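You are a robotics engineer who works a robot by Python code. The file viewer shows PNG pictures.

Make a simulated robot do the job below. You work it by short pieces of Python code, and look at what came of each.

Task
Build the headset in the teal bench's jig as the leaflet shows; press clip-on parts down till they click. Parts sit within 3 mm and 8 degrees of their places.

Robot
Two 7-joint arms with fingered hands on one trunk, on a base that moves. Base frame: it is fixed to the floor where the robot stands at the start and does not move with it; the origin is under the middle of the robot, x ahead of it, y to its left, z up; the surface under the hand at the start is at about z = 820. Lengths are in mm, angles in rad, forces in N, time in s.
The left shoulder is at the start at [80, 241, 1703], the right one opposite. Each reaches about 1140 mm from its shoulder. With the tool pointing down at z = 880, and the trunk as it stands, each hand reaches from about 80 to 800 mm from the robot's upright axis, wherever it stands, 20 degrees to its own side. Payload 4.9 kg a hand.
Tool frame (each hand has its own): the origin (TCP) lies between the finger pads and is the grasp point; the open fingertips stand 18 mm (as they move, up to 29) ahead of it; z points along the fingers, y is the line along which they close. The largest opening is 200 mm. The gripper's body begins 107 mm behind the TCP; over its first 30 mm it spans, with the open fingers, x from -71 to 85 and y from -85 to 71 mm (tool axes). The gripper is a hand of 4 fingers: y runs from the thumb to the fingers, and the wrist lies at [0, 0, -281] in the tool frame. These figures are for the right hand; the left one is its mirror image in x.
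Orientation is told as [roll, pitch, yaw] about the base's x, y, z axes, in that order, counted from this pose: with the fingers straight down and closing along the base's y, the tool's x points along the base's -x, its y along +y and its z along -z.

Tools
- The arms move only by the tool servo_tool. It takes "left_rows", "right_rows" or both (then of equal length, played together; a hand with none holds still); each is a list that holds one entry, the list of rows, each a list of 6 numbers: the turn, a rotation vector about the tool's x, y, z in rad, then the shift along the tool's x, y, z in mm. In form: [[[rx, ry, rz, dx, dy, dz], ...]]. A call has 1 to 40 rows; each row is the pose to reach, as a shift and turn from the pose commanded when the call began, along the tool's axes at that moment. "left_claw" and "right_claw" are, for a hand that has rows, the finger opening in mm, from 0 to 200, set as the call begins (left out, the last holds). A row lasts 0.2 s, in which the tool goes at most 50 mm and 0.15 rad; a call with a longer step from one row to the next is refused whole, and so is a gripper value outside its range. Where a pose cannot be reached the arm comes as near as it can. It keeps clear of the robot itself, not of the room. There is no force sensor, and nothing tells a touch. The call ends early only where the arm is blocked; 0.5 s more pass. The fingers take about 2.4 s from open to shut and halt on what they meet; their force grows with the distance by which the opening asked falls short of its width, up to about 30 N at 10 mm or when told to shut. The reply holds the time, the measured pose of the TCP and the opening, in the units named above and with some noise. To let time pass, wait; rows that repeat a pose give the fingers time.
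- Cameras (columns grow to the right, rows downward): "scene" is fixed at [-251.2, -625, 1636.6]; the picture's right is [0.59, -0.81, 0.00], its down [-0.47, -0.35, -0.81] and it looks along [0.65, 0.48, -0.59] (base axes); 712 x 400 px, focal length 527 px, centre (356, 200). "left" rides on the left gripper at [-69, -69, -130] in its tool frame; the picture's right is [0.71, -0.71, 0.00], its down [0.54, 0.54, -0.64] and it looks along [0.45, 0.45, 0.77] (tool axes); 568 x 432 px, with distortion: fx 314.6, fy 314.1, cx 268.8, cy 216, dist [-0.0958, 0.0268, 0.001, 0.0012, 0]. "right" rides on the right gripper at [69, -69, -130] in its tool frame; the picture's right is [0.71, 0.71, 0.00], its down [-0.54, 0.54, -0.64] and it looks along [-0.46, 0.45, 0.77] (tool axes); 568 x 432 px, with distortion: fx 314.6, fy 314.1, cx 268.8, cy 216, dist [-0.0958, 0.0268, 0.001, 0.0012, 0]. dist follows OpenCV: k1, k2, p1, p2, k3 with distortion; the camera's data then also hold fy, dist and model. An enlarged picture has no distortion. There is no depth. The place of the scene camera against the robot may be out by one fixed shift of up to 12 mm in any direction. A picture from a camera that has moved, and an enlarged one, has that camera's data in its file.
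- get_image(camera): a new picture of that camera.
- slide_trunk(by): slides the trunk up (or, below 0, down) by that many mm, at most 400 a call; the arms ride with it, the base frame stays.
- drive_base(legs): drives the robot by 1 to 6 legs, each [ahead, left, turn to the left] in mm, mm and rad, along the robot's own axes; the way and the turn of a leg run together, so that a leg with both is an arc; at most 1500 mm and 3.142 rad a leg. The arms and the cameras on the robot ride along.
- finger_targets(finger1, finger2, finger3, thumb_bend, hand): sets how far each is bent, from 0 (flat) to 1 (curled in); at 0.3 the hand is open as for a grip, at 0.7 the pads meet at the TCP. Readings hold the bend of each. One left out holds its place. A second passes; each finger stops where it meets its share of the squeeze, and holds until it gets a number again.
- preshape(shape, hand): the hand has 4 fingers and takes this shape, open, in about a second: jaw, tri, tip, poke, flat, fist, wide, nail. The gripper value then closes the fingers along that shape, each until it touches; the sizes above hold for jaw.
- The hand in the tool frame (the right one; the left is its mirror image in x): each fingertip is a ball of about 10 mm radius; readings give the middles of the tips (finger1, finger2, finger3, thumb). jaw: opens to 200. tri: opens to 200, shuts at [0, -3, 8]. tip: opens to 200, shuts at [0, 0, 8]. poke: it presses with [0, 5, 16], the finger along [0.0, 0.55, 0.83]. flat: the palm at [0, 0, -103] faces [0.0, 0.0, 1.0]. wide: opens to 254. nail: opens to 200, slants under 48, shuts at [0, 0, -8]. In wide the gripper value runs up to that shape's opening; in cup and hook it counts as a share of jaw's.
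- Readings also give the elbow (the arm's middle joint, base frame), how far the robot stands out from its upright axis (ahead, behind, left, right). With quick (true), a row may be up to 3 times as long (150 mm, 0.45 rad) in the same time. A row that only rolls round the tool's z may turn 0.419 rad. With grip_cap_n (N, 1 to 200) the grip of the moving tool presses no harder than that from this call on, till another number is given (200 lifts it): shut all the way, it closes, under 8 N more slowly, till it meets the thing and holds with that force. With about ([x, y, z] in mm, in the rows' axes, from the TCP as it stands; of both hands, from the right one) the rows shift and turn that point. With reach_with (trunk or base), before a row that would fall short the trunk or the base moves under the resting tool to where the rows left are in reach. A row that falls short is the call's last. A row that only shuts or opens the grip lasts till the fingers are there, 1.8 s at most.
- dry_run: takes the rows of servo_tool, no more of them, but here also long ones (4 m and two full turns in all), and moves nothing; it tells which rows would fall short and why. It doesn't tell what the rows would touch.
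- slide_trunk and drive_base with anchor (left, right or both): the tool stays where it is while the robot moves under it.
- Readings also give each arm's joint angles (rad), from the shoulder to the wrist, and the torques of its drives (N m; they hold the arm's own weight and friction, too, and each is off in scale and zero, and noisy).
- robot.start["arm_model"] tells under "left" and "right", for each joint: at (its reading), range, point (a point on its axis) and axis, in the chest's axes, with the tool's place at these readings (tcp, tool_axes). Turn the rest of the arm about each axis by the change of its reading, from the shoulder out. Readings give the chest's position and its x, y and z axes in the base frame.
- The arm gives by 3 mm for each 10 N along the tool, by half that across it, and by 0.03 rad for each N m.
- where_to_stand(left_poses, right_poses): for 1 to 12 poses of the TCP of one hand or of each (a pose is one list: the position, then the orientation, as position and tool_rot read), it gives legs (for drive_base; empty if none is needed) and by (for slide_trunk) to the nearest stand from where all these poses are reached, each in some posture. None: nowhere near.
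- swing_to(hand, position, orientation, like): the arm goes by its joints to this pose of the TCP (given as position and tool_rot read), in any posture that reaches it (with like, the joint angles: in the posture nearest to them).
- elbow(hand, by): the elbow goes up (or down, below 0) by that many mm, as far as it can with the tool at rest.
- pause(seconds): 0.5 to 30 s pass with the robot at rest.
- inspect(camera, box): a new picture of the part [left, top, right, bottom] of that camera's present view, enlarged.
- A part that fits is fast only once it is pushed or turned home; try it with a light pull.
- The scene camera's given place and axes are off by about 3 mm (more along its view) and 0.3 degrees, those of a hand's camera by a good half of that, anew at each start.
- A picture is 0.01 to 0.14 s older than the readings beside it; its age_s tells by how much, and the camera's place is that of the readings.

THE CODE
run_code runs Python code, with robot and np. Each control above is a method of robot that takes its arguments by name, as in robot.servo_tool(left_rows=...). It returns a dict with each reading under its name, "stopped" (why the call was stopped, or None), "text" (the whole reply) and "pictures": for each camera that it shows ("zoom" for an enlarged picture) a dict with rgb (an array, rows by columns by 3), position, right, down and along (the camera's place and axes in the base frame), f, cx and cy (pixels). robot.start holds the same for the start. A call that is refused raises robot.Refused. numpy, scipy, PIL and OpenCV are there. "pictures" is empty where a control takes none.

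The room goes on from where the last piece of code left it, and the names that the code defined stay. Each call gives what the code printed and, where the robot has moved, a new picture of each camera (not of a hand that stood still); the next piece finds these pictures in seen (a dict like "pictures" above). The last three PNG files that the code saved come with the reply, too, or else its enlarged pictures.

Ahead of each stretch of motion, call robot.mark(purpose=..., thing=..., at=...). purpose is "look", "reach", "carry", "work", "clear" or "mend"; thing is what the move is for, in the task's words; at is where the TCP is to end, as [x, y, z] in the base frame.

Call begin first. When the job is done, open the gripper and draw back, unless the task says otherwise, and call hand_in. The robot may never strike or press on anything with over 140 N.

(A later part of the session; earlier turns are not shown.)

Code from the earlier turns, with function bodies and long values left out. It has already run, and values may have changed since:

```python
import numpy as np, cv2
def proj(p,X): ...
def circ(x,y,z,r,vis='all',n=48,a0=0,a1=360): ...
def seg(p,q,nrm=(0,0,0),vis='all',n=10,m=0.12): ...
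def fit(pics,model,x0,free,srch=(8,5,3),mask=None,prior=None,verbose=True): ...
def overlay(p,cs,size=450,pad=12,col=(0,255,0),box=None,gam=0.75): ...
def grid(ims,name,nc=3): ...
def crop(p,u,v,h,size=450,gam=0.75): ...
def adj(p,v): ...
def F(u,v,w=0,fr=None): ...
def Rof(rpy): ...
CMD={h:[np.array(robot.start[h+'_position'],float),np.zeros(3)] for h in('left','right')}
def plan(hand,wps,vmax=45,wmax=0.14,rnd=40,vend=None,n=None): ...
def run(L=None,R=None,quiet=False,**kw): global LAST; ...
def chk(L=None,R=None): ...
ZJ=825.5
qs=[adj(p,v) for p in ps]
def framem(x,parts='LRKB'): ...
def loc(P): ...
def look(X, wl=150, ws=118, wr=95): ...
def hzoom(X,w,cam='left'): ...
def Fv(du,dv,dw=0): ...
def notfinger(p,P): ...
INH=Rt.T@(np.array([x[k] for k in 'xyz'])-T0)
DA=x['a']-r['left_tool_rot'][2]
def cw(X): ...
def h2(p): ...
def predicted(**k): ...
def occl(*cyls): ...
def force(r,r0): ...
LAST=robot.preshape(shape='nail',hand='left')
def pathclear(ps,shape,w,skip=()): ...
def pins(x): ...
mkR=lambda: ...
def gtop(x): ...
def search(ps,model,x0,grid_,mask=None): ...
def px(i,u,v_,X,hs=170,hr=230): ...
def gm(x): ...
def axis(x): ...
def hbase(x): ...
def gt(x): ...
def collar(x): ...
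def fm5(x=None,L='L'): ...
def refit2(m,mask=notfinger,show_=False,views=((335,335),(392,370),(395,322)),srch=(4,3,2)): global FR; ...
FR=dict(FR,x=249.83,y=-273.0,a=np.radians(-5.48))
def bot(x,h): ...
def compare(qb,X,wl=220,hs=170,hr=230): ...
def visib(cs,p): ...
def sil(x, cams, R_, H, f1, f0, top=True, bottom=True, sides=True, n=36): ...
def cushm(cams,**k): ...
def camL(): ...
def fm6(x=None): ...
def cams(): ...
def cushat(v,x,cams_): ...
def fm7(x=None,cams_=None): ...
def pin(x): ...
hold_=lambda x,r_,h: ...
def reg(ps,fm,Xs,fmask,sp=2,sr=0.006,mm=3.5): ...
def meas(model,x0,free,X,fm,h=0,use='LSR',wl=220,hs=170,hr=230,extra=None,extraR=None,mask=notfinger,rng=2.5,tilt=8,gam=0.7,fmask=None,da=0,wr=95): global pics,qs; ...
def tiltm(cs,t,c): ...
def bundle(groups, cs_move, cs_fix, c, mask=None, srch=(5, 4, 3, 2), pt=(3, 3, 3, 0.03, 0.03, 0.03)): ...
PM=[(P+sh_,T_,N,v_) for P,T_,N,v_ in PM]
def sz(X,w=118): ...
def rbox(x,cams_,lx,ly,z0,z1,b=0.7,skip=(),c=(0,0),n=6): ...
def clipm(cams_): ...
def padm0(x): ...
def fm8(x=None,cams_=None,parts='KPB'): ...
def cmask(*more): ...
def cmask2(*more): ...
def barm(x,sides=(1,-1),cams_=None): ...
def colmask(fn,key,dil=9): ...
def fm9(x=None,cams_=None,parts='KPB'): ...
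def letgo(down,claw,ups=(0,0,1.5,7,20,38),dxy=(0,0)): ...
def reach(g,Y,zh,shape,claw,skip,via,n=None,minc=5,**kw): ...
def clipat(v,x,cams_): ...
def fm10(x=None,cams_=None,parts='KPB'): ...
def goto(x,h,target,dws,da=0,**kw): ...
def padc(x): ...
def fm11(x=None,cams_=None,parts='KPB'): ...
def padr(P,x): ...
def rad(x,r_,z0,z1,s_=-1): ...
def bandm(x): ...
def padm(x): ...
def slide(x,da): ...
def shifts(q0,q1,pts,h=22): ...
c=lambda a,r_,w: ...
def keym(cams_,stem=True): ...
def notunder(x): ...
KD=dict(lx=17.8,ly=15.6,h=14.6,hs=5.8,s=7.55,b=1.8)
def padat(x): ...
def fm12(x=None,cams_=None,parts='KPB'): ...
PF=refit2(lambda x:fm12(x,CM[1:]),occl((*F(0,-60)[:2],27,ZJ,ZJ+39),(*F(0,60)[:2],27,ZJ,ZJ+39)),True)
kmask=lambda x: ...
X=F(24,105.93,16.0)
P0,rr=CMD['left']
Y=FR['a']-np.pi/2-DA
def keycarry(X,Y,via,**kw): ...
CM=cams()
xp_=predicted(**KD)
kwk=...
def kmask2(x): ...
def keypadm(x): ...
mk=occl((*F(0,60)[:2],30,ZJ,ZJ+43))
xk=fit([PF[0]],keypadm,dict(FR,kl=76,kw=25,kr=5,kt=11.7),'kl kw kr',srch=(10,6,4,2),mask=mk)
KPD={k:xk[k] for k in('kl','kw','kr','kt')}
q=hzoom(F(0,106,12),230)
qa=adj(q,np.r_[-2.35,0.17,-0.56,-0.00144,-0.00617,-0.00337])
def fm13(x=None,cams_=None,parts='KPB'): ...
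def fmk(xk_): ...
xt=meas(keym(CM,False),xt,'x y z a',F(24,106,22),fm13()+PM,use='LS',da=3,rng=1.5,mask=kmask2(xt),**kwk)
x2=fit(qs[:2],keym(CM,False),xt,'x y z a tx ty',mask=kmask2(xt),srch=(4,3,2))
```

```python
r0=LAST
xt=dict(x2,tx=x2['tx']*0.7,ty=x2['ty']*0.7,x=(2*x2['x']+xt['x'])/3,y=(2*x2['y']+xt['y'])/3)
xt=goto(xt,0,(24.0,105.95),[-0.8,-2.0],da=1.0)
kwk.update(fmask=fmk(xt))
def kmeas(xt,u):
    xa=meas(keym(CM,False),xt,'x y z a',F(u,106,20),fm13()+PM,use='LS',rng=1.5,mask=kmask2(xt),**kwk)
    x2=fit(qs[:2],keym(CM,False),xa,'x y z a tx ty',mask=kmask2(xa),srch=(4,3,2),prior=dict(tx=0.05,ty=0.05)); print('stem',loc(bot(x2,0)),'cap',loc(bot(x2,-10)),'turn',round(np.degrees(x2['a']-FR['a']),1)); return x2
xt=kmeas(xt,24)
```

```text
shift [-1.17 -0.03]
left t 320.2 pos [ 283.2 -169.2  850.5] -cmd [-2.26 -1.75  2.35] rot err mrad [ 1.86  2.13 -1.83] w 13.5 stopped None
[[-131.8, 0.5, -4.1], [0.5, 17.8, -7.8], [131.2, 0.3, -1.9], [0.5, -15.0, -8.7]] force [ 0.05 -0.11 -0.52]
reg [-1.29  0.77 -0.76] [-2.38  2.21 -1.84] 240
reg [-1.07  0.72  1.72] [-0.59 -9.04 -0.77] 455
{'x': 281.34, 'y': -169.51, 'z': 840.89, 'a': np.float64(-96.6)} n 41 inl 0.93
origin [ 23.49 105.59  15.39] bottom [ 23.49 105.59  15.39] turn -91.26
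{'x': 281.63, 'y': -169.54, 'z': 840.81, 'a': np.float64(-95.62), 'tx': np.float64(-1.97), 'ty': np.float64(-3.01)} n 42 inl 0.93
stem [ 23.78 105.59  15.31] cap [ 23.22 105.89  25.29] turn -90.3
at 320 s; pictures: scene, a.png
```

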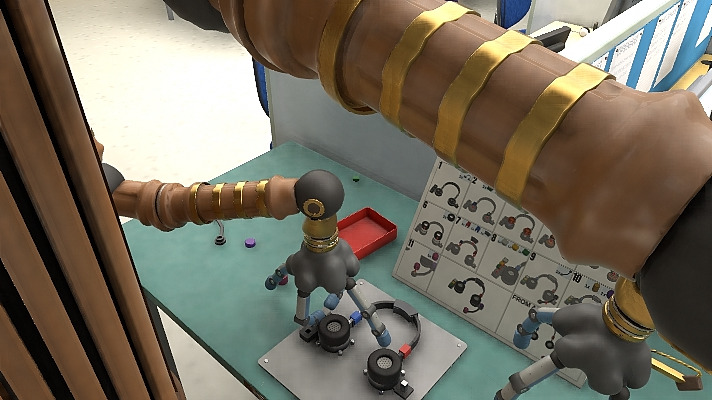

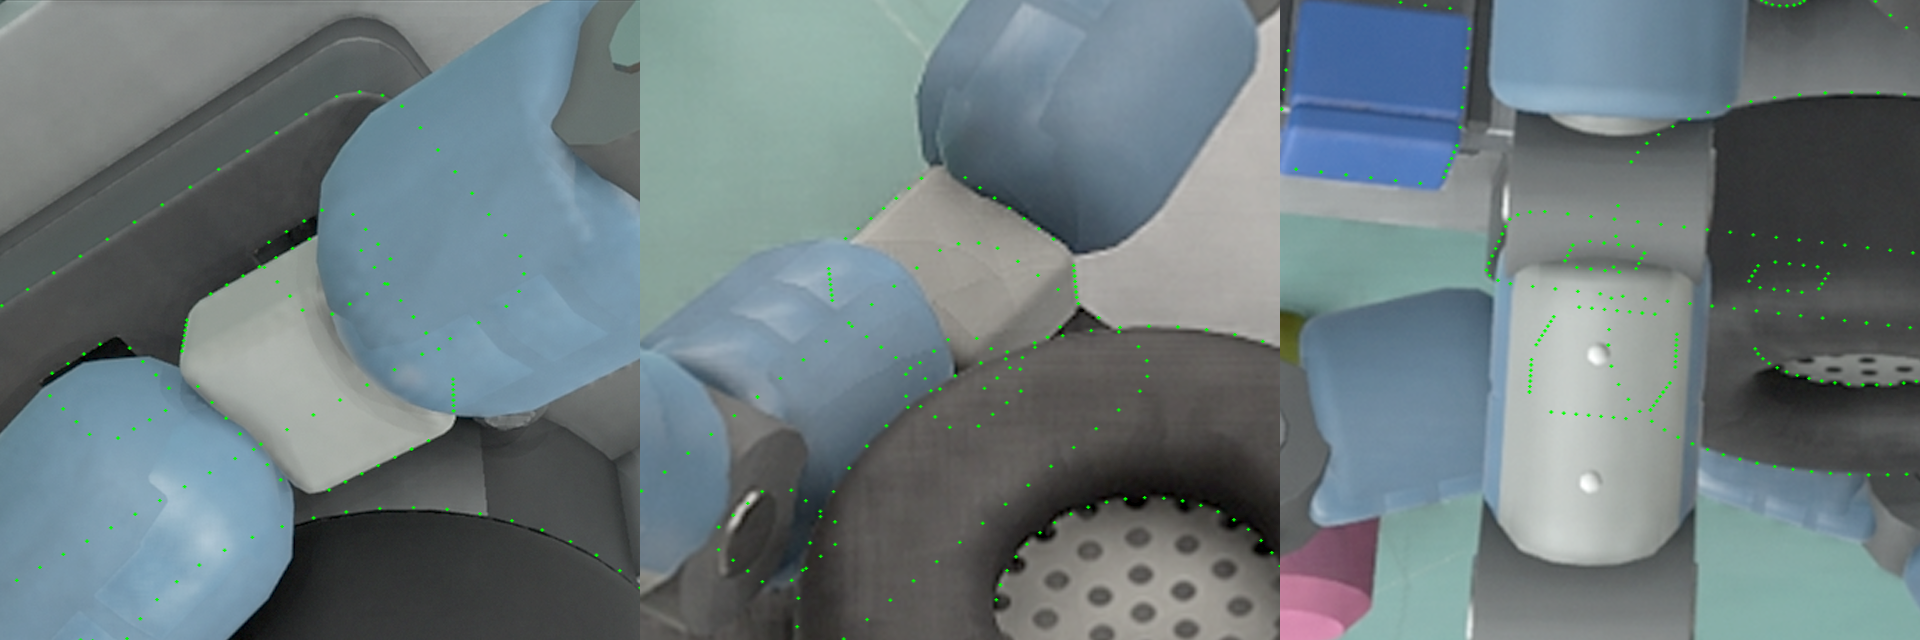

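```python
xt=goto(xt,0,(23.95,105.8),[-0.8,-2.2,-4,-5.8])
kwk.update(fmask=fmk(xt)); xt=kmeas(dict(xt,tx=0,ty=0),24)
```

```text
shift [0.17 0.21]
left t 321.5 pos [ 283.5 -167.4  844.5] -cmd [-2.15 -0.14  2.15] rot err mrad [ 1.86  2.13 -1.83] w 13.6 stopped None
[[-131.8, 0.5, -4.1], [0.5, 17.8, -7.8], [131.2, 0.3, -1.9], [0.5, -15.0, -8.7]] force [-0.13 -0.6   0.36]
reg [-1.93  0.66 -0.91] [-4.42 -3.29 -4.07] 226
reg [ 1.47  0.9  -0.03] [ 0.97  3.42 -0.44] 432
{'x': 281.48, 'y': -168.52, 'z': 835.68, 'a': np.float64(-96.94)} n 33 inl 0.79
origin [ 23.54 106.59  10.18] bottom [ 23.54 106.59  10.18] turn -91.6
{'x': 282.44, 'y': -169.1, 'z': 835.47, 'a': np.float64(-93.15), 'tx': np.float64(-2.36), 'ty': np.float64(-6.42)} n 34 inl 0.97
stem [ 24.54 106.1    9.97] cap [ 23.39 106.41  19.9 ] turn -87.8
at 321 s; pictures: scene, left, a.png
```

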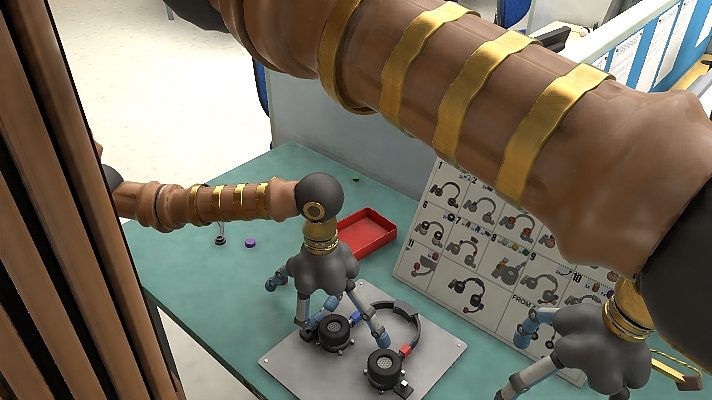

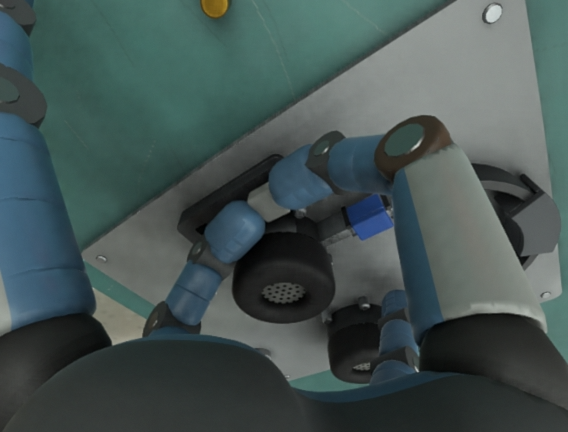

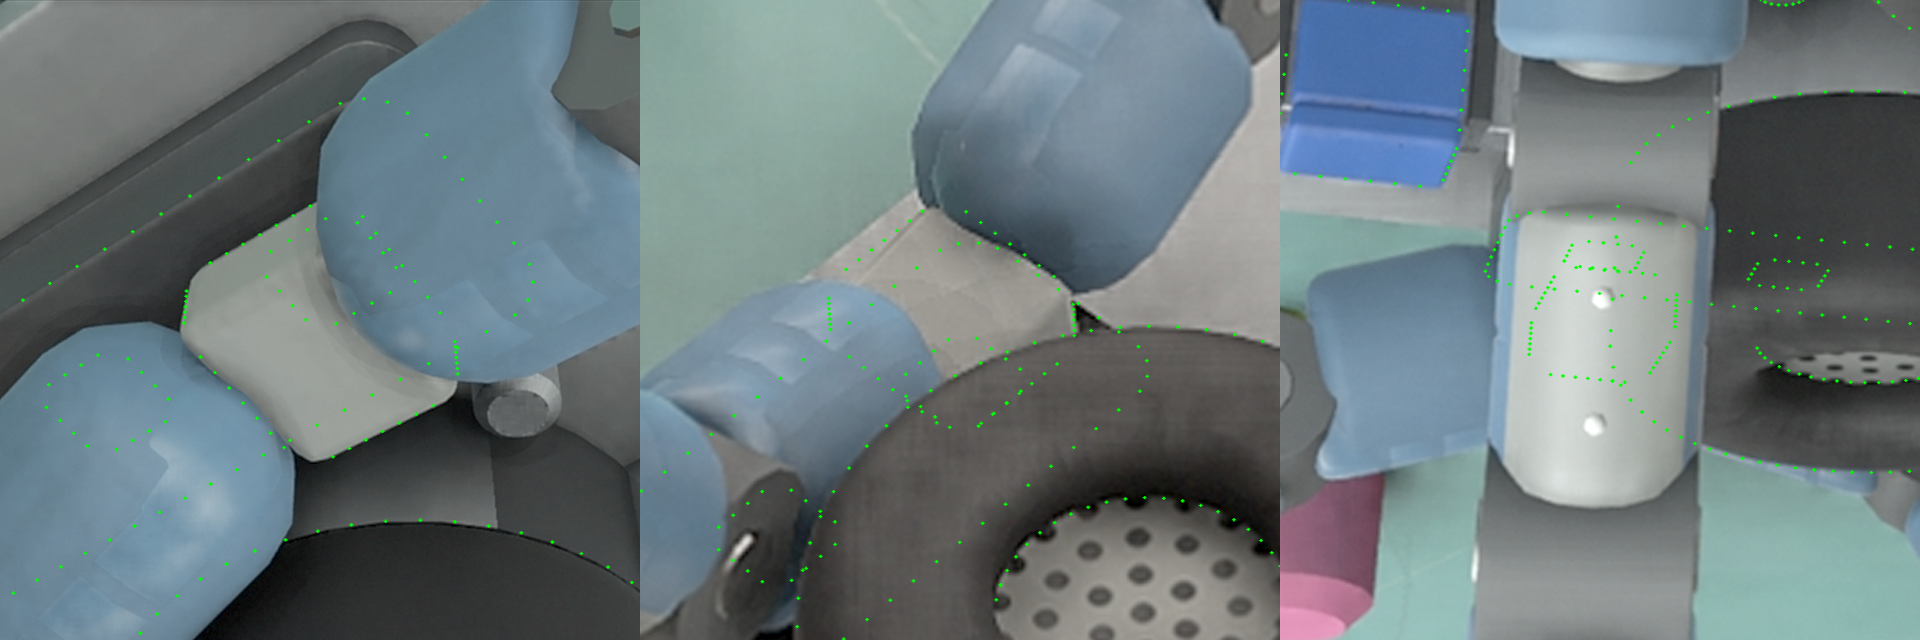

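```python
robot.mark(purpose='work',thing='grey key: press it home',at=[float(v) for v in F(24,106,15)])
P0,rr=CMD['left']
r=run([(P0+Fv(0.2,-0.2,-d),rr) for d in (2,4,6,8,8)],grip_cap_n=4); print(r['left_fingertips'],force(r,r0))
xt=dict(xt,tx=0,ty=0,a=FR['a']-np.pi/2,**dict(zip('xyz',F(24,106,6))))
kwk.update(fmask=fmk(xt)); xt=kmeas(xt,24); qs_before=qs
```

```text
left t 322.7 pos [ 283.8 -168.   840.3] -cmd [-2.03 -0.52  5.95] rot err mrad [ 0.    0.   -1.83] w 14.8 stopped None
[[-126.6, -0.4, 0.5], [-0.9, 15.8, -8.8], [126.8, 0.0, 0.9], [-0.5, -15.2, -9.3]] [-0.07 -0.24  4.78]
reg [-1.2   0.57 -0.02] [-6.86 -5.4  -5.37] 233
reg [-1.87  0.52  1.2 ] [ 0.48 -9.13 -2.63] 445
{'x': 282.33, 'y': -169.01, 'z': 833.0, 'a': np.float64(-93.89)} n 24 inl 1.00
origin [ 24.43 106.18   7.5 ] bottom [ 24.43 106.18   7.5 ] turn -88.55
{'x': 282.27, 'y': -169.27, 'z': 832.96, 'a': np.float64(-93.75), 'tx': np.float64(-1.42), 'ty': np.float64(0.02)} n 27 inl 1.00
stem [ 24.4  105.92   7.46] cap [ 24.38 106.16  17.45] turn -88.4
at 323 s; pictures: scene, left, a.png
```

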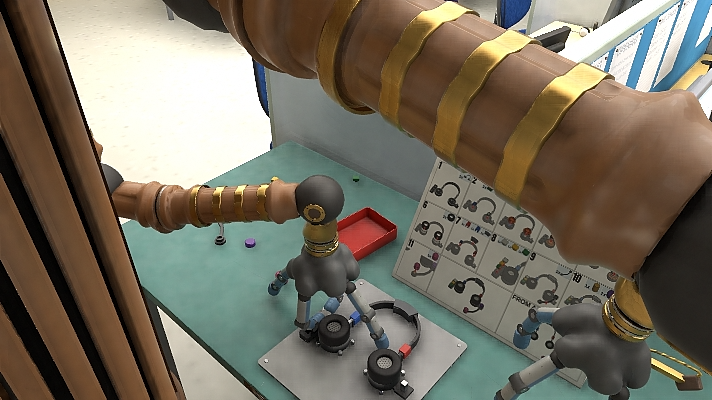

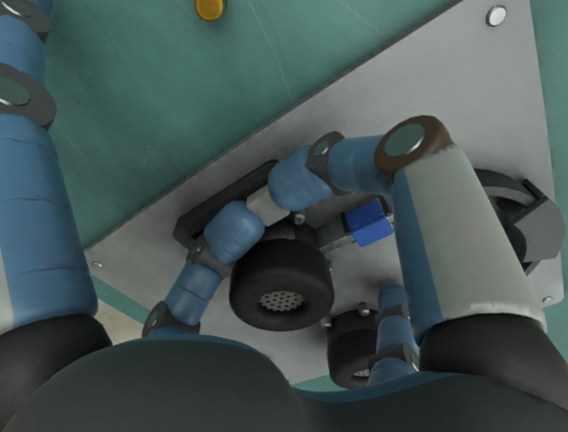

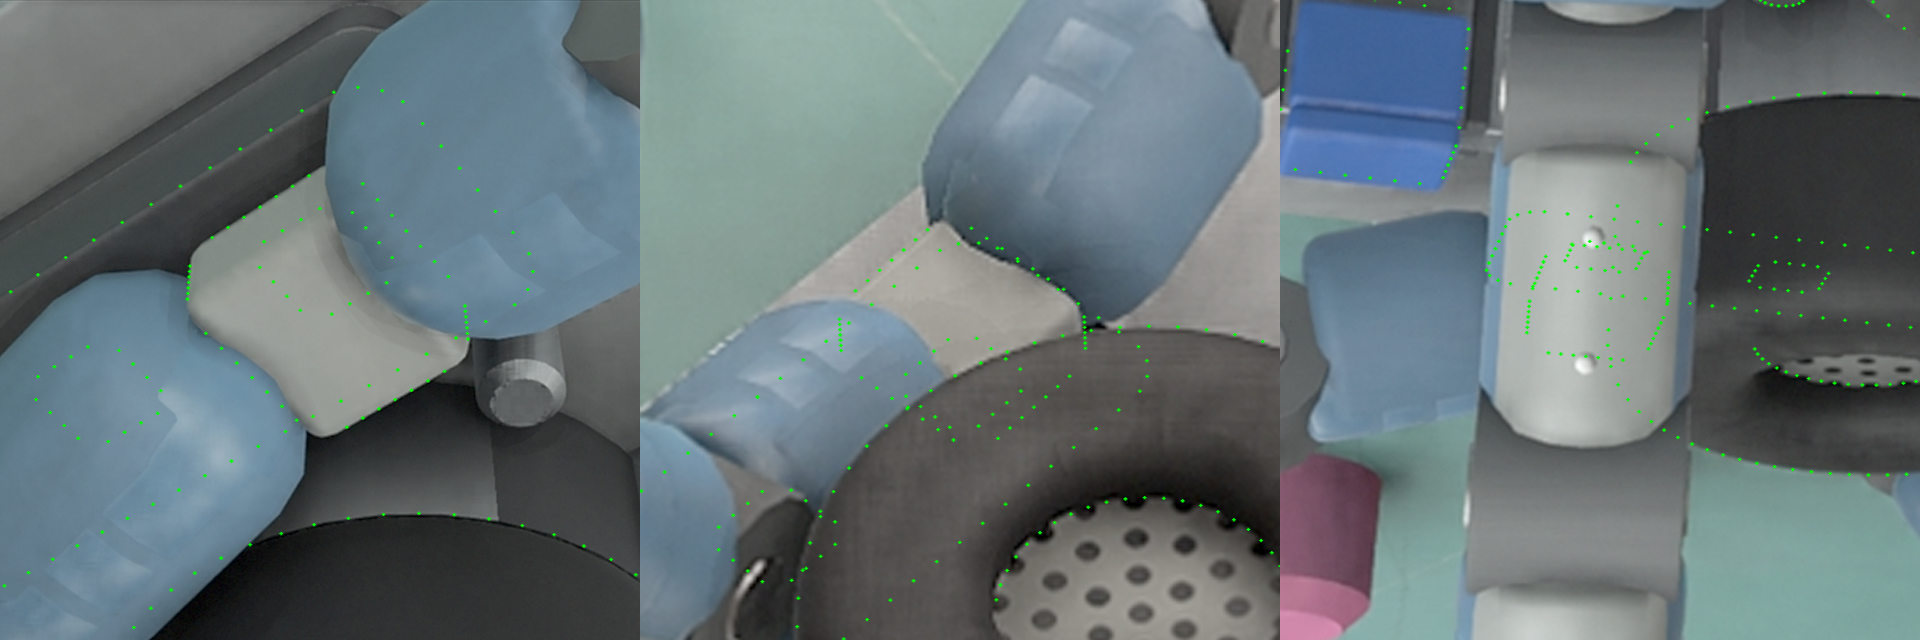

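```python
robot.mark(purpose='work',thing='grey key: light pull',at=[float(v) for v in F(24,106,18)])
q0=qs_before; P0,rr=CMD['left']
r=run([(P0+Fv(0,0,d),rr) for d in (2.5,4.6,6.3)]); print(r['left_fingertips'],force(r,r0))
pk=look(F(24,106,20),130)
print(shifts(q0[1],pk[1],{'key':F(31,114,21),'cushion hole':F(0,60,37),'keypad end':F(-37,95,11),'clip':F(52,54,21)}))
X=F(24,106,20); grid([crop(q0[0],284,216,216,640),crop(q0[1],*proj(q0[1],X),130,640),crop(pk[0],284,216,216,640),crop(pk[1],*proj(q0[1],X),130,640)],'a.png',2)
```

```text
left t 323.5 pos [ 284.9 -168.6  842.3] -cmd [-0.93 -1.12  1.65] rot err mrad [ 2.    0.14 -1.83] w 12.9 stopped None
[[-126.6, -0.4, 0.5], [-1.2, 17.3, -7.2], [126.8, 0.0, 0.9], [0.1, -15.2, -7.2]] [-0.04 -0.46 -0.36]
{'key': (np.float64(1.18), np.float64(0.94), 0.99), 'cushion hole': (np.float64(0.46), np.float64(0.46), 0.99), 'keypad end': (np.float64(0.24), np.float64(0.94), 0.97), 'clip': (np.float64(0.59), np.float64(0.35), 0.99)}
at 323 s; pictures: scene, a.png
```

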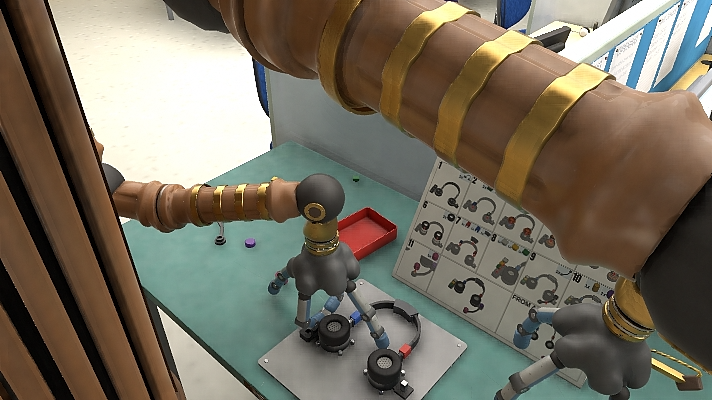

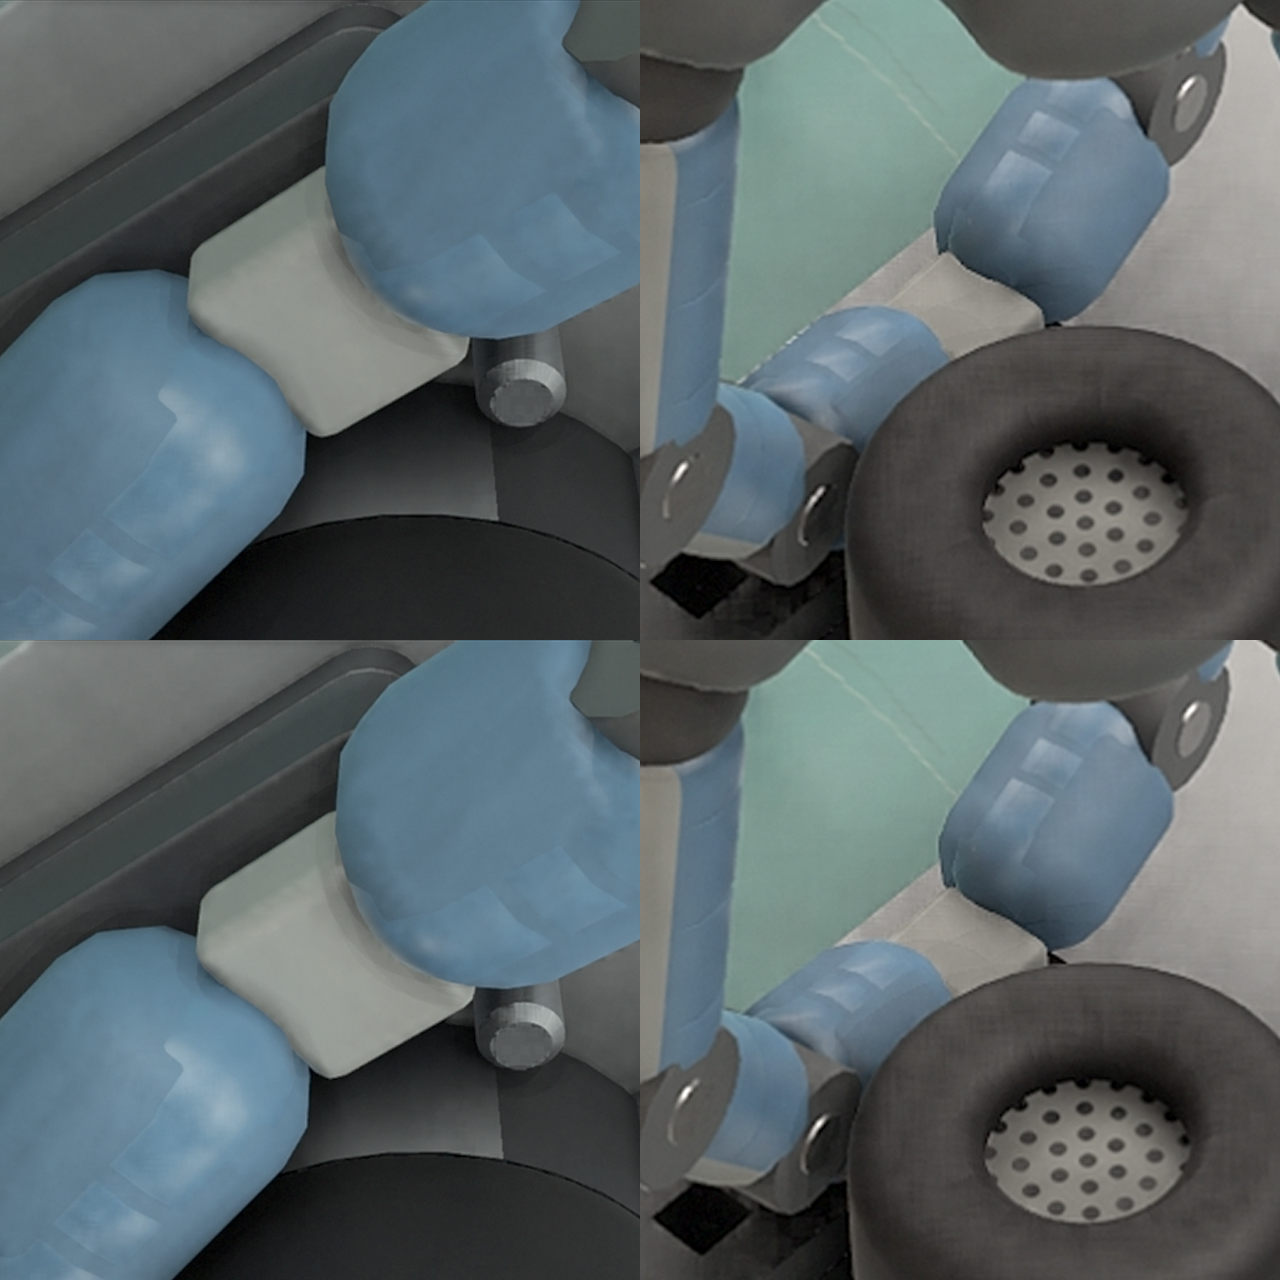

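```python
q1=pk; P0,rr=CMD['left']
r=run([(P0+Fv(0,0,2.0),rr)]); print(r['left_fingertips'],force(r,r0))
pk=look(F(24,106,20),130)
print(shifts(q1[1],pk[1],{'key':F(31,114,21),'cushion hole':F(0,60,37),'keypad end':F(-37,95,11),'clip':F(52,54,21)}))
X=F(24,106,20); grid([crop(q1[0],284,216,216,640),crop(q1[1],*proj(q1[1],X),130,640),crop(pk[0],284,216,216,640),crop(pk[1],*proj(q1[1],X),130,640)],'a.png',2)
```

```text
left t 323.9 pos [ 283.1 -168.9  845.3] -cmd [-2.73 -1.42  2.65] rot err mrad [ 2.    0.14 -1.83] w 12.8 stopped None
[[-126.6, -0.4, 0.5], [0.0, 16.6, -8.0], [126.8, 0.0, 0.9], [0.1, -15.2, -7.2]] [ 0.49 -0.06 -0.66]
{'key': (np.float64(-1.18), np.float64(1.65), 0.98), 'cushion hole': (np.float64(-0.34), np.float64(-0.34), 0.99), 'keypad end': (np.float64(-0.12), np.float64(-0.47), 0.98), 'clip': (np.float64(-0.35), np.float64(-0.12), 1.0)}
at 324 s; pictures: scene, a.png
```

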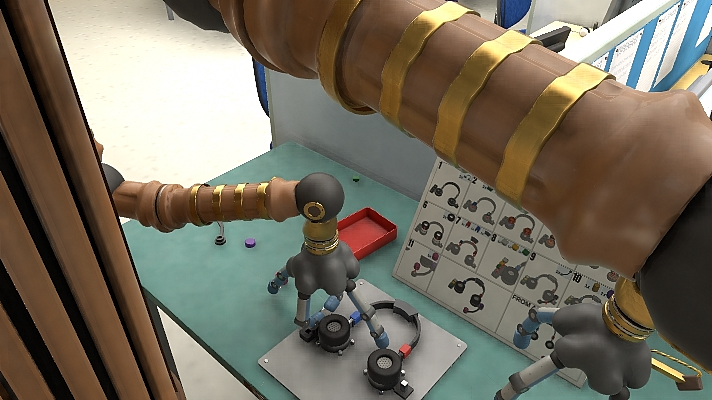

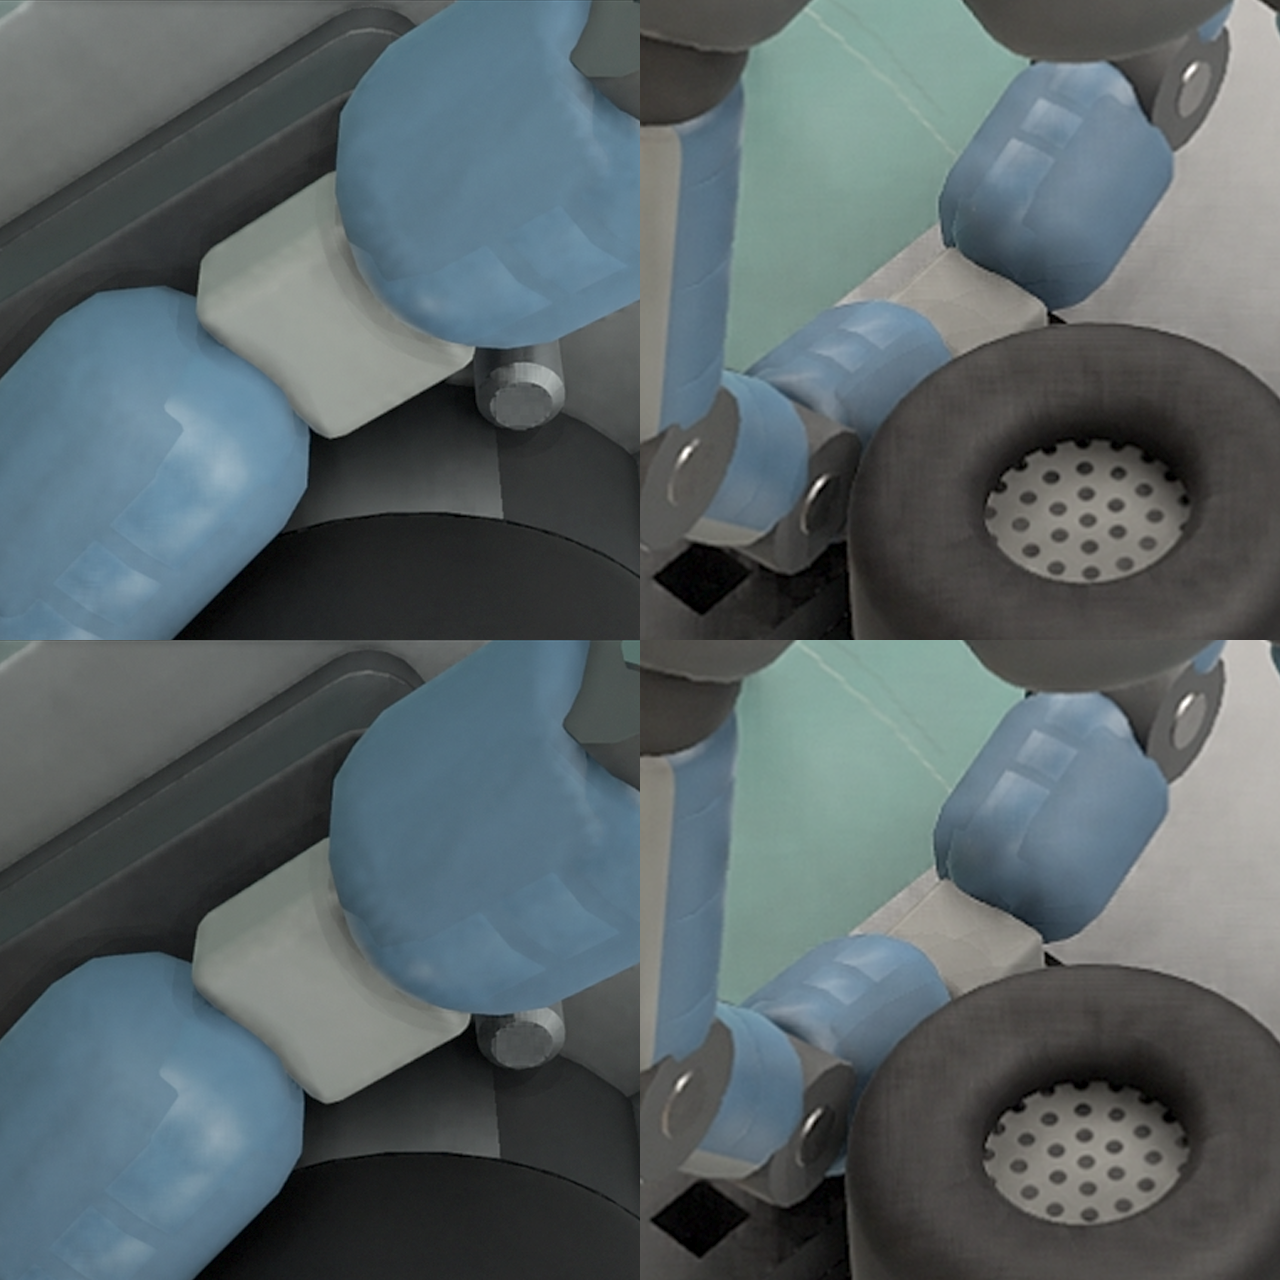

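```python
robot.mark(purpose='work',thing='grey key: press it home',at=[float(v) for v in F(24,106,22)])
P0,rr=CMD['left']
r=run([(P0+[0,0,-2],rr),(P0+[0,0,-3.6],rr)])
def keypress(X,depth,wide=26,claw=5,yaw=None,up=3.5):
    P0,rr=CMD['left']; r1=rr if yaw is None else np.array([0,0,yaw]); P=cw(X)+[0,0,1.5]; top=P[2]+up
    r0=run([(P0+[0,0,0.3],rr),(P0+[0,0,0.8],rr),(np.r_[P0[:2],(P0[2]+top)/2],rr),(np.r_[P[:2],top],r1)],left_claw=wide,grip_cap_n=20)
    return r0,P,r1,top
r0,Pp,r1,top=keypress(F(24,106.3,21.5),0)
xt=dict(xt,**dict(zip('xyz',F(24,106,7.4))))
FRs=dict(FR); _=refit2(lambda x:fm13(x,CM[1:]),cmask2())
kwk.update(fmask=fmk(xt)); xt=kmeas(xt,24)
```

```text
left t 324.8 pos [ 284.5 -169.7  841. ] -cmd [-1.33 -2.22  1.95] rot err mrad [ 1.86  2.13 -1.83] w 12.4 stopped None
left t 326.9 pos [ 284.4 -169.7  852.2] -cmd [-1.22 -0.65  1.  ] rot err mrad [ 2.    0.14 -1.83] w 25.6 stopped None
{'x': 248.38, 'y': -272.87, 'a': np.float64(-5.48)} n 488 inl 0.86
reg [-1.1   0.2  -1.01] [-2.82  3.83 -1.5 ] 260
reg [ 1.42  0.78 -0.05] [ 1.05  3.83 -0.79] 440
{'x': 282.42, 'y': -169.89, 'z': 833.34, 'a': np.float64(-88.96)} n 46 inl 0.91
origin [ 24.06 105.75   7.84] bottom [ 24.06 105.75   7.84] turn -83.49
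{'x': 282.3, 'y': -169.82, 'z': 833.37, 'a': np.float64(-89.31), 'tx': np.float64(-1.13), 'ty': np.float64(0.83)} n 49 inl 0.92
stem [ 23.93 105.81   7.87] cap [ 24.06 106.02  17.86] turn -83.8
at 327 s; pictures: scene, left, a.png
```

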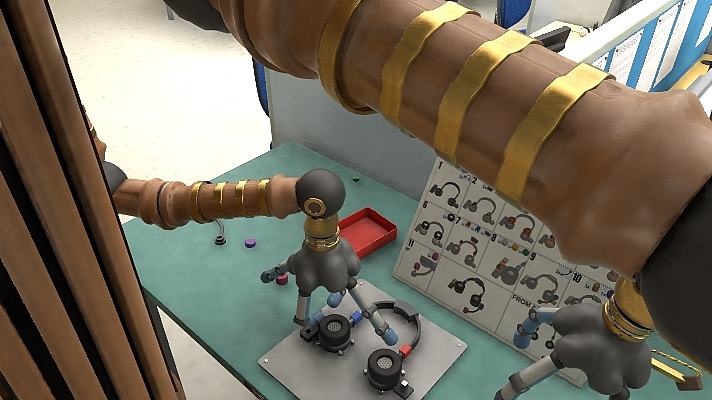

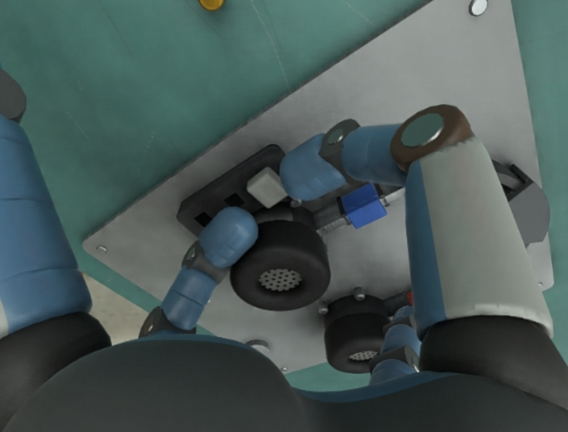

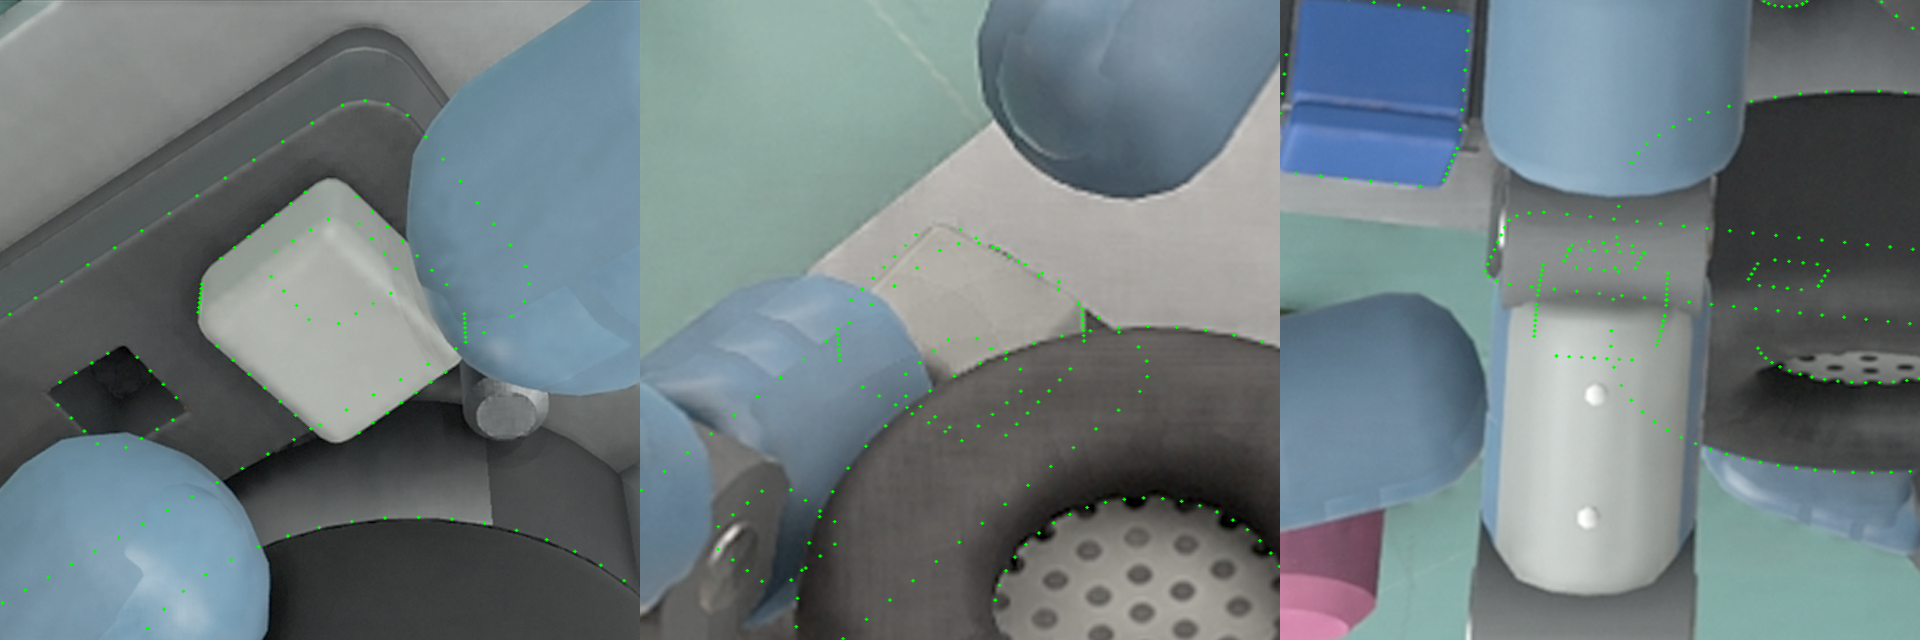

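```python
P0,rr=CMD['left']; r0=LAST
r=run([(P0,rr),(P0,rr)]+[(P0-[0,0,d],rr) for d in (2,4.5,7.5,10.5,13,13)],left_claw=5); print(r['left_fingertips'],force(r,r0))
pk=look(F(24,106,20),130); X=F(24,106,20)
grid([crop(pk[0],284,216,216,640),crop(pk[1],*proj(pk[1],X),90,640)],'a.png',2)
```

```text
left t 329.8 pos [ 286.1 -170.2  844. ] -cmd [ 0.48 -1.15  5.8 ] rot err mrad [-2.   -0.14 -0.83] w 7.6 stopped None
[[-133.9, 0.5, -4.6], [0.7, 6.4, -12.9], [138.5, -0.1, -7.1], [0.2, -8.1, -12.8]] [3.22 0.01 9.51]
at 330 s; pictures: scene, left, a.png
```

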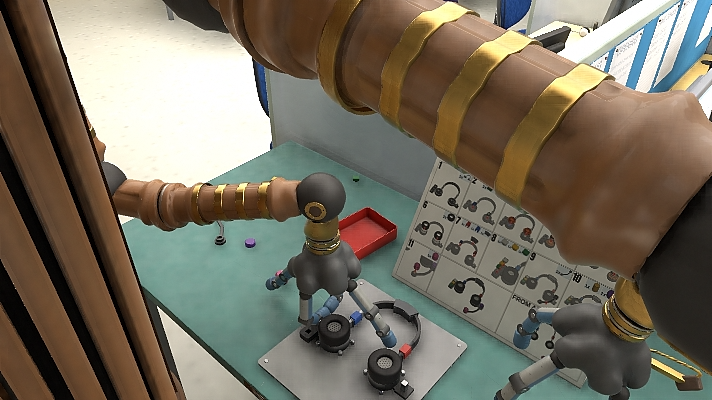

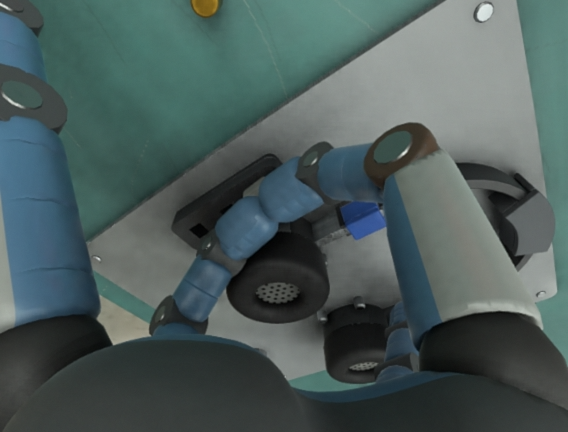

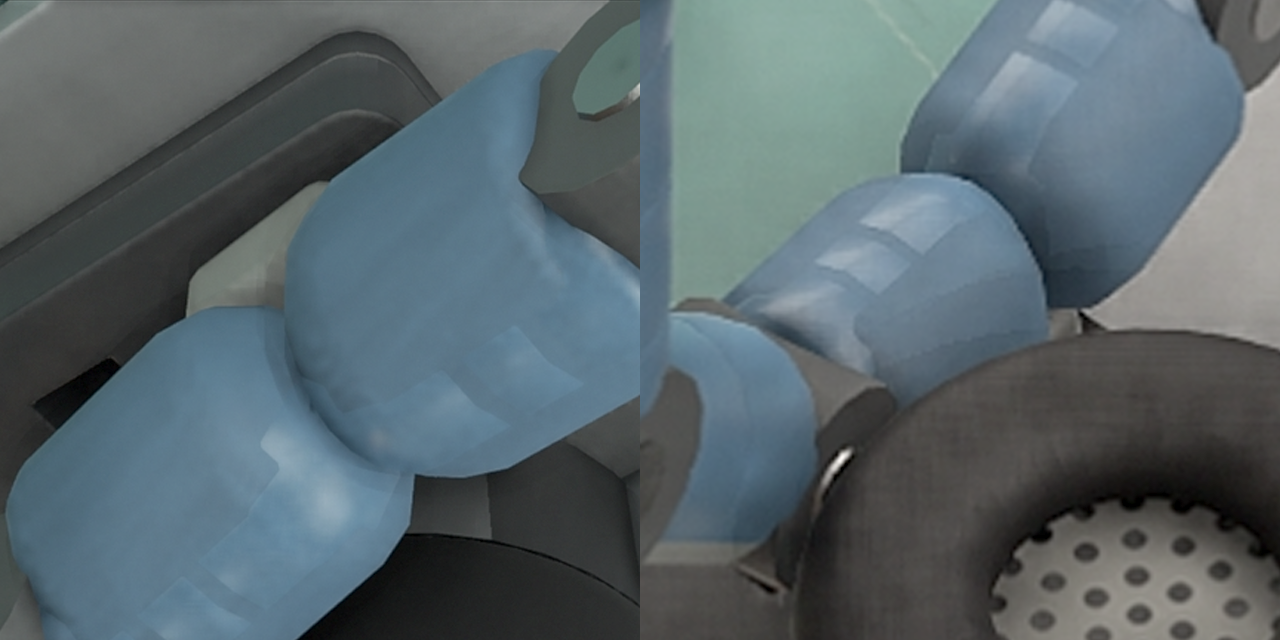

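```python
_=refit2(lambda x:fm13(x,CM[1:]),cmask2())
x0=dict(xt,tx=0,ty=0,**dict(zip('xyz',F(24,105.93,7))))
xa=meas(keym(CM,False),x0,'z a',F(24,106,20),fm13()+PM,use='L',rng=2,da=7,mask=notfinger,**kwk)
```

```text
{'x': 248.34, 'y': -272.82, 'a': np.float64(-5.27)} n 484 inl 0.86
reg [-0.52  0.7   1.5 ] [-2.08 -0.19 -1.26] 258
reg [ 1.84  0.92 -0.76] [ 2.02  4.97 -0.07] 453
{'z': 831.85, 'a': np.float64(-89.21)} n 12 inl 1.00
origin [ 24.   105.93   6.35] bottom [ 24.   105.93   6.35] turn -83.95
at 330 s; pictures: a.png
```

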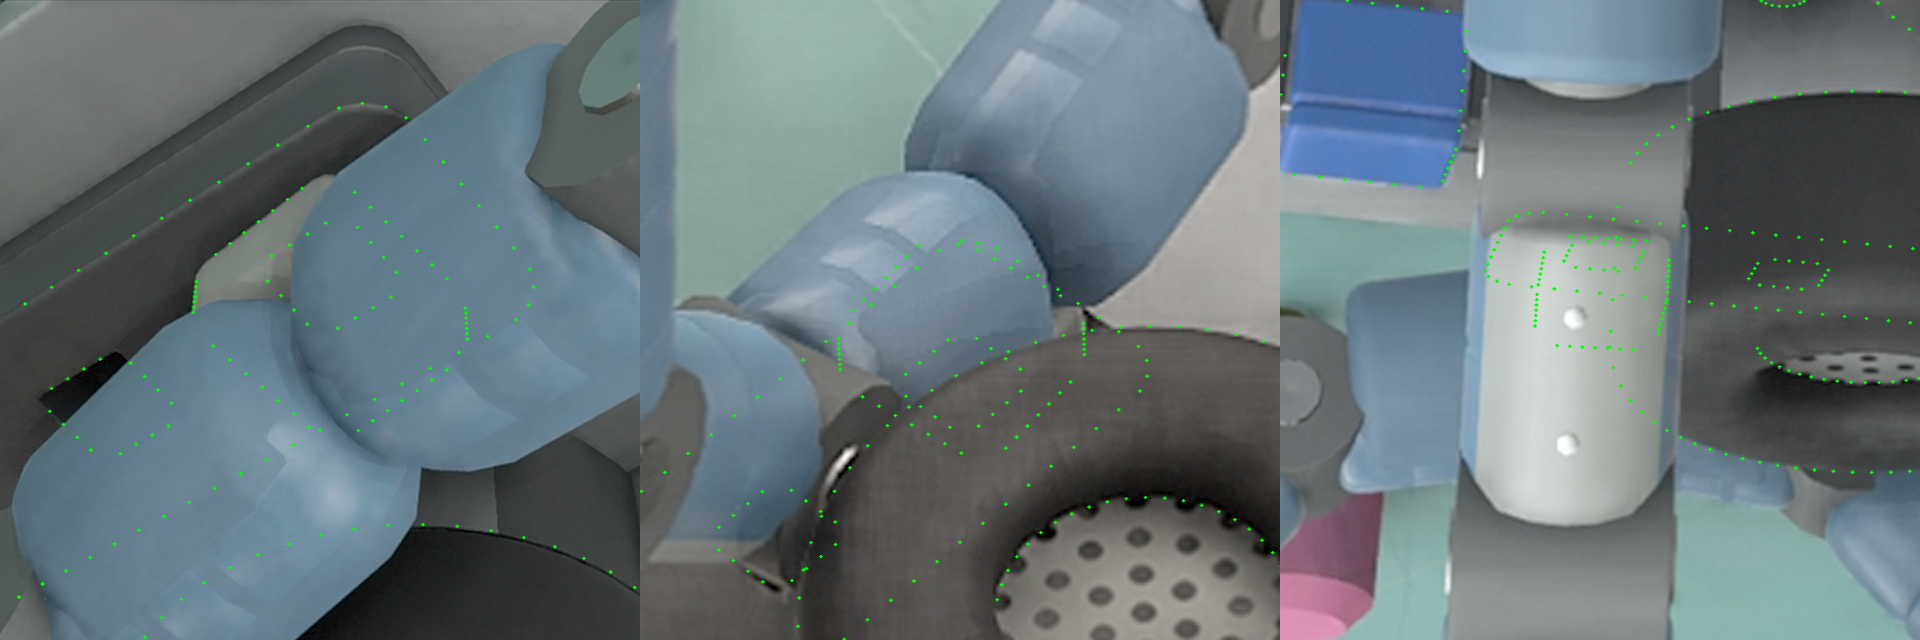

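```python
P0,rr=CMD['left']
r=run([(P0-[0,0,2],rr),(P0-[0,0,4],rr),(P0-[0,0,4],rr)]); print(r['left_fingertips'],force(r,r0))
robot.mark(purpose='clear',thing='grey key',at=[float(v) for v in F(24,108,40)])
P0,rr=CMD['left']
r=run([(P0+[0,0,d],rr) for d in (5,11,17)]+[(P0+[0,1,24],rr),(P0+[0,2,30],rr)],left_claw=30)
_=refit2(lambda x:fm13(x,CM[1:]),cmask2())
xt=meas(keym(CM,False),dict(x0,a=FR['a']-np.radians(87)),'x y z a',F(24,106,20),fm13()+PM,use='LS',rng=2,da=7,mask=kmask2(x0),**kwk)
```

```text
left t 330.7 pos [ 285.5 -170.9  843.6] -cmd [-0.12 -1.85  9.4 ] rot err mrad [-1.93 -1.13 -0.83] w 8.4 stopped None
[[-129.2, -0.3, -0.4], [0.2, 7.2, -13.8], [116.8, -0.3, 6.0], [0.2, -8.1, -12.8]] [ 2.61 -1.3  14.52]
left t 332.3 pos [ 283.9 -166.7  866.6] -cmd [-1.72  0.35  2.4 ] rot err mrad [ 0.86  2.06 -2.83] w 30.1 stopped None
{'x': 248.26, 'y': -272.86, 'a': np.float64(-5.27)} n 513 inl 0.88
reg [-1.12  0.54 -1.44] [-3.48  4.68 -1.28] 330
reg [-0.99  0.57  1.46] [ 0.16 -8.83 -0.66] 438
{'x': 282.16, 'y': -169.12, 'z': 832.77, 'a': np.float64(-89.28)} n 46 inl 0.80
origin [ 24.23 106.42   7.27] bottom [ 24.23 106.42   7.27] turn -84.02
at 332 s; pictures: scene, left, a.png
```

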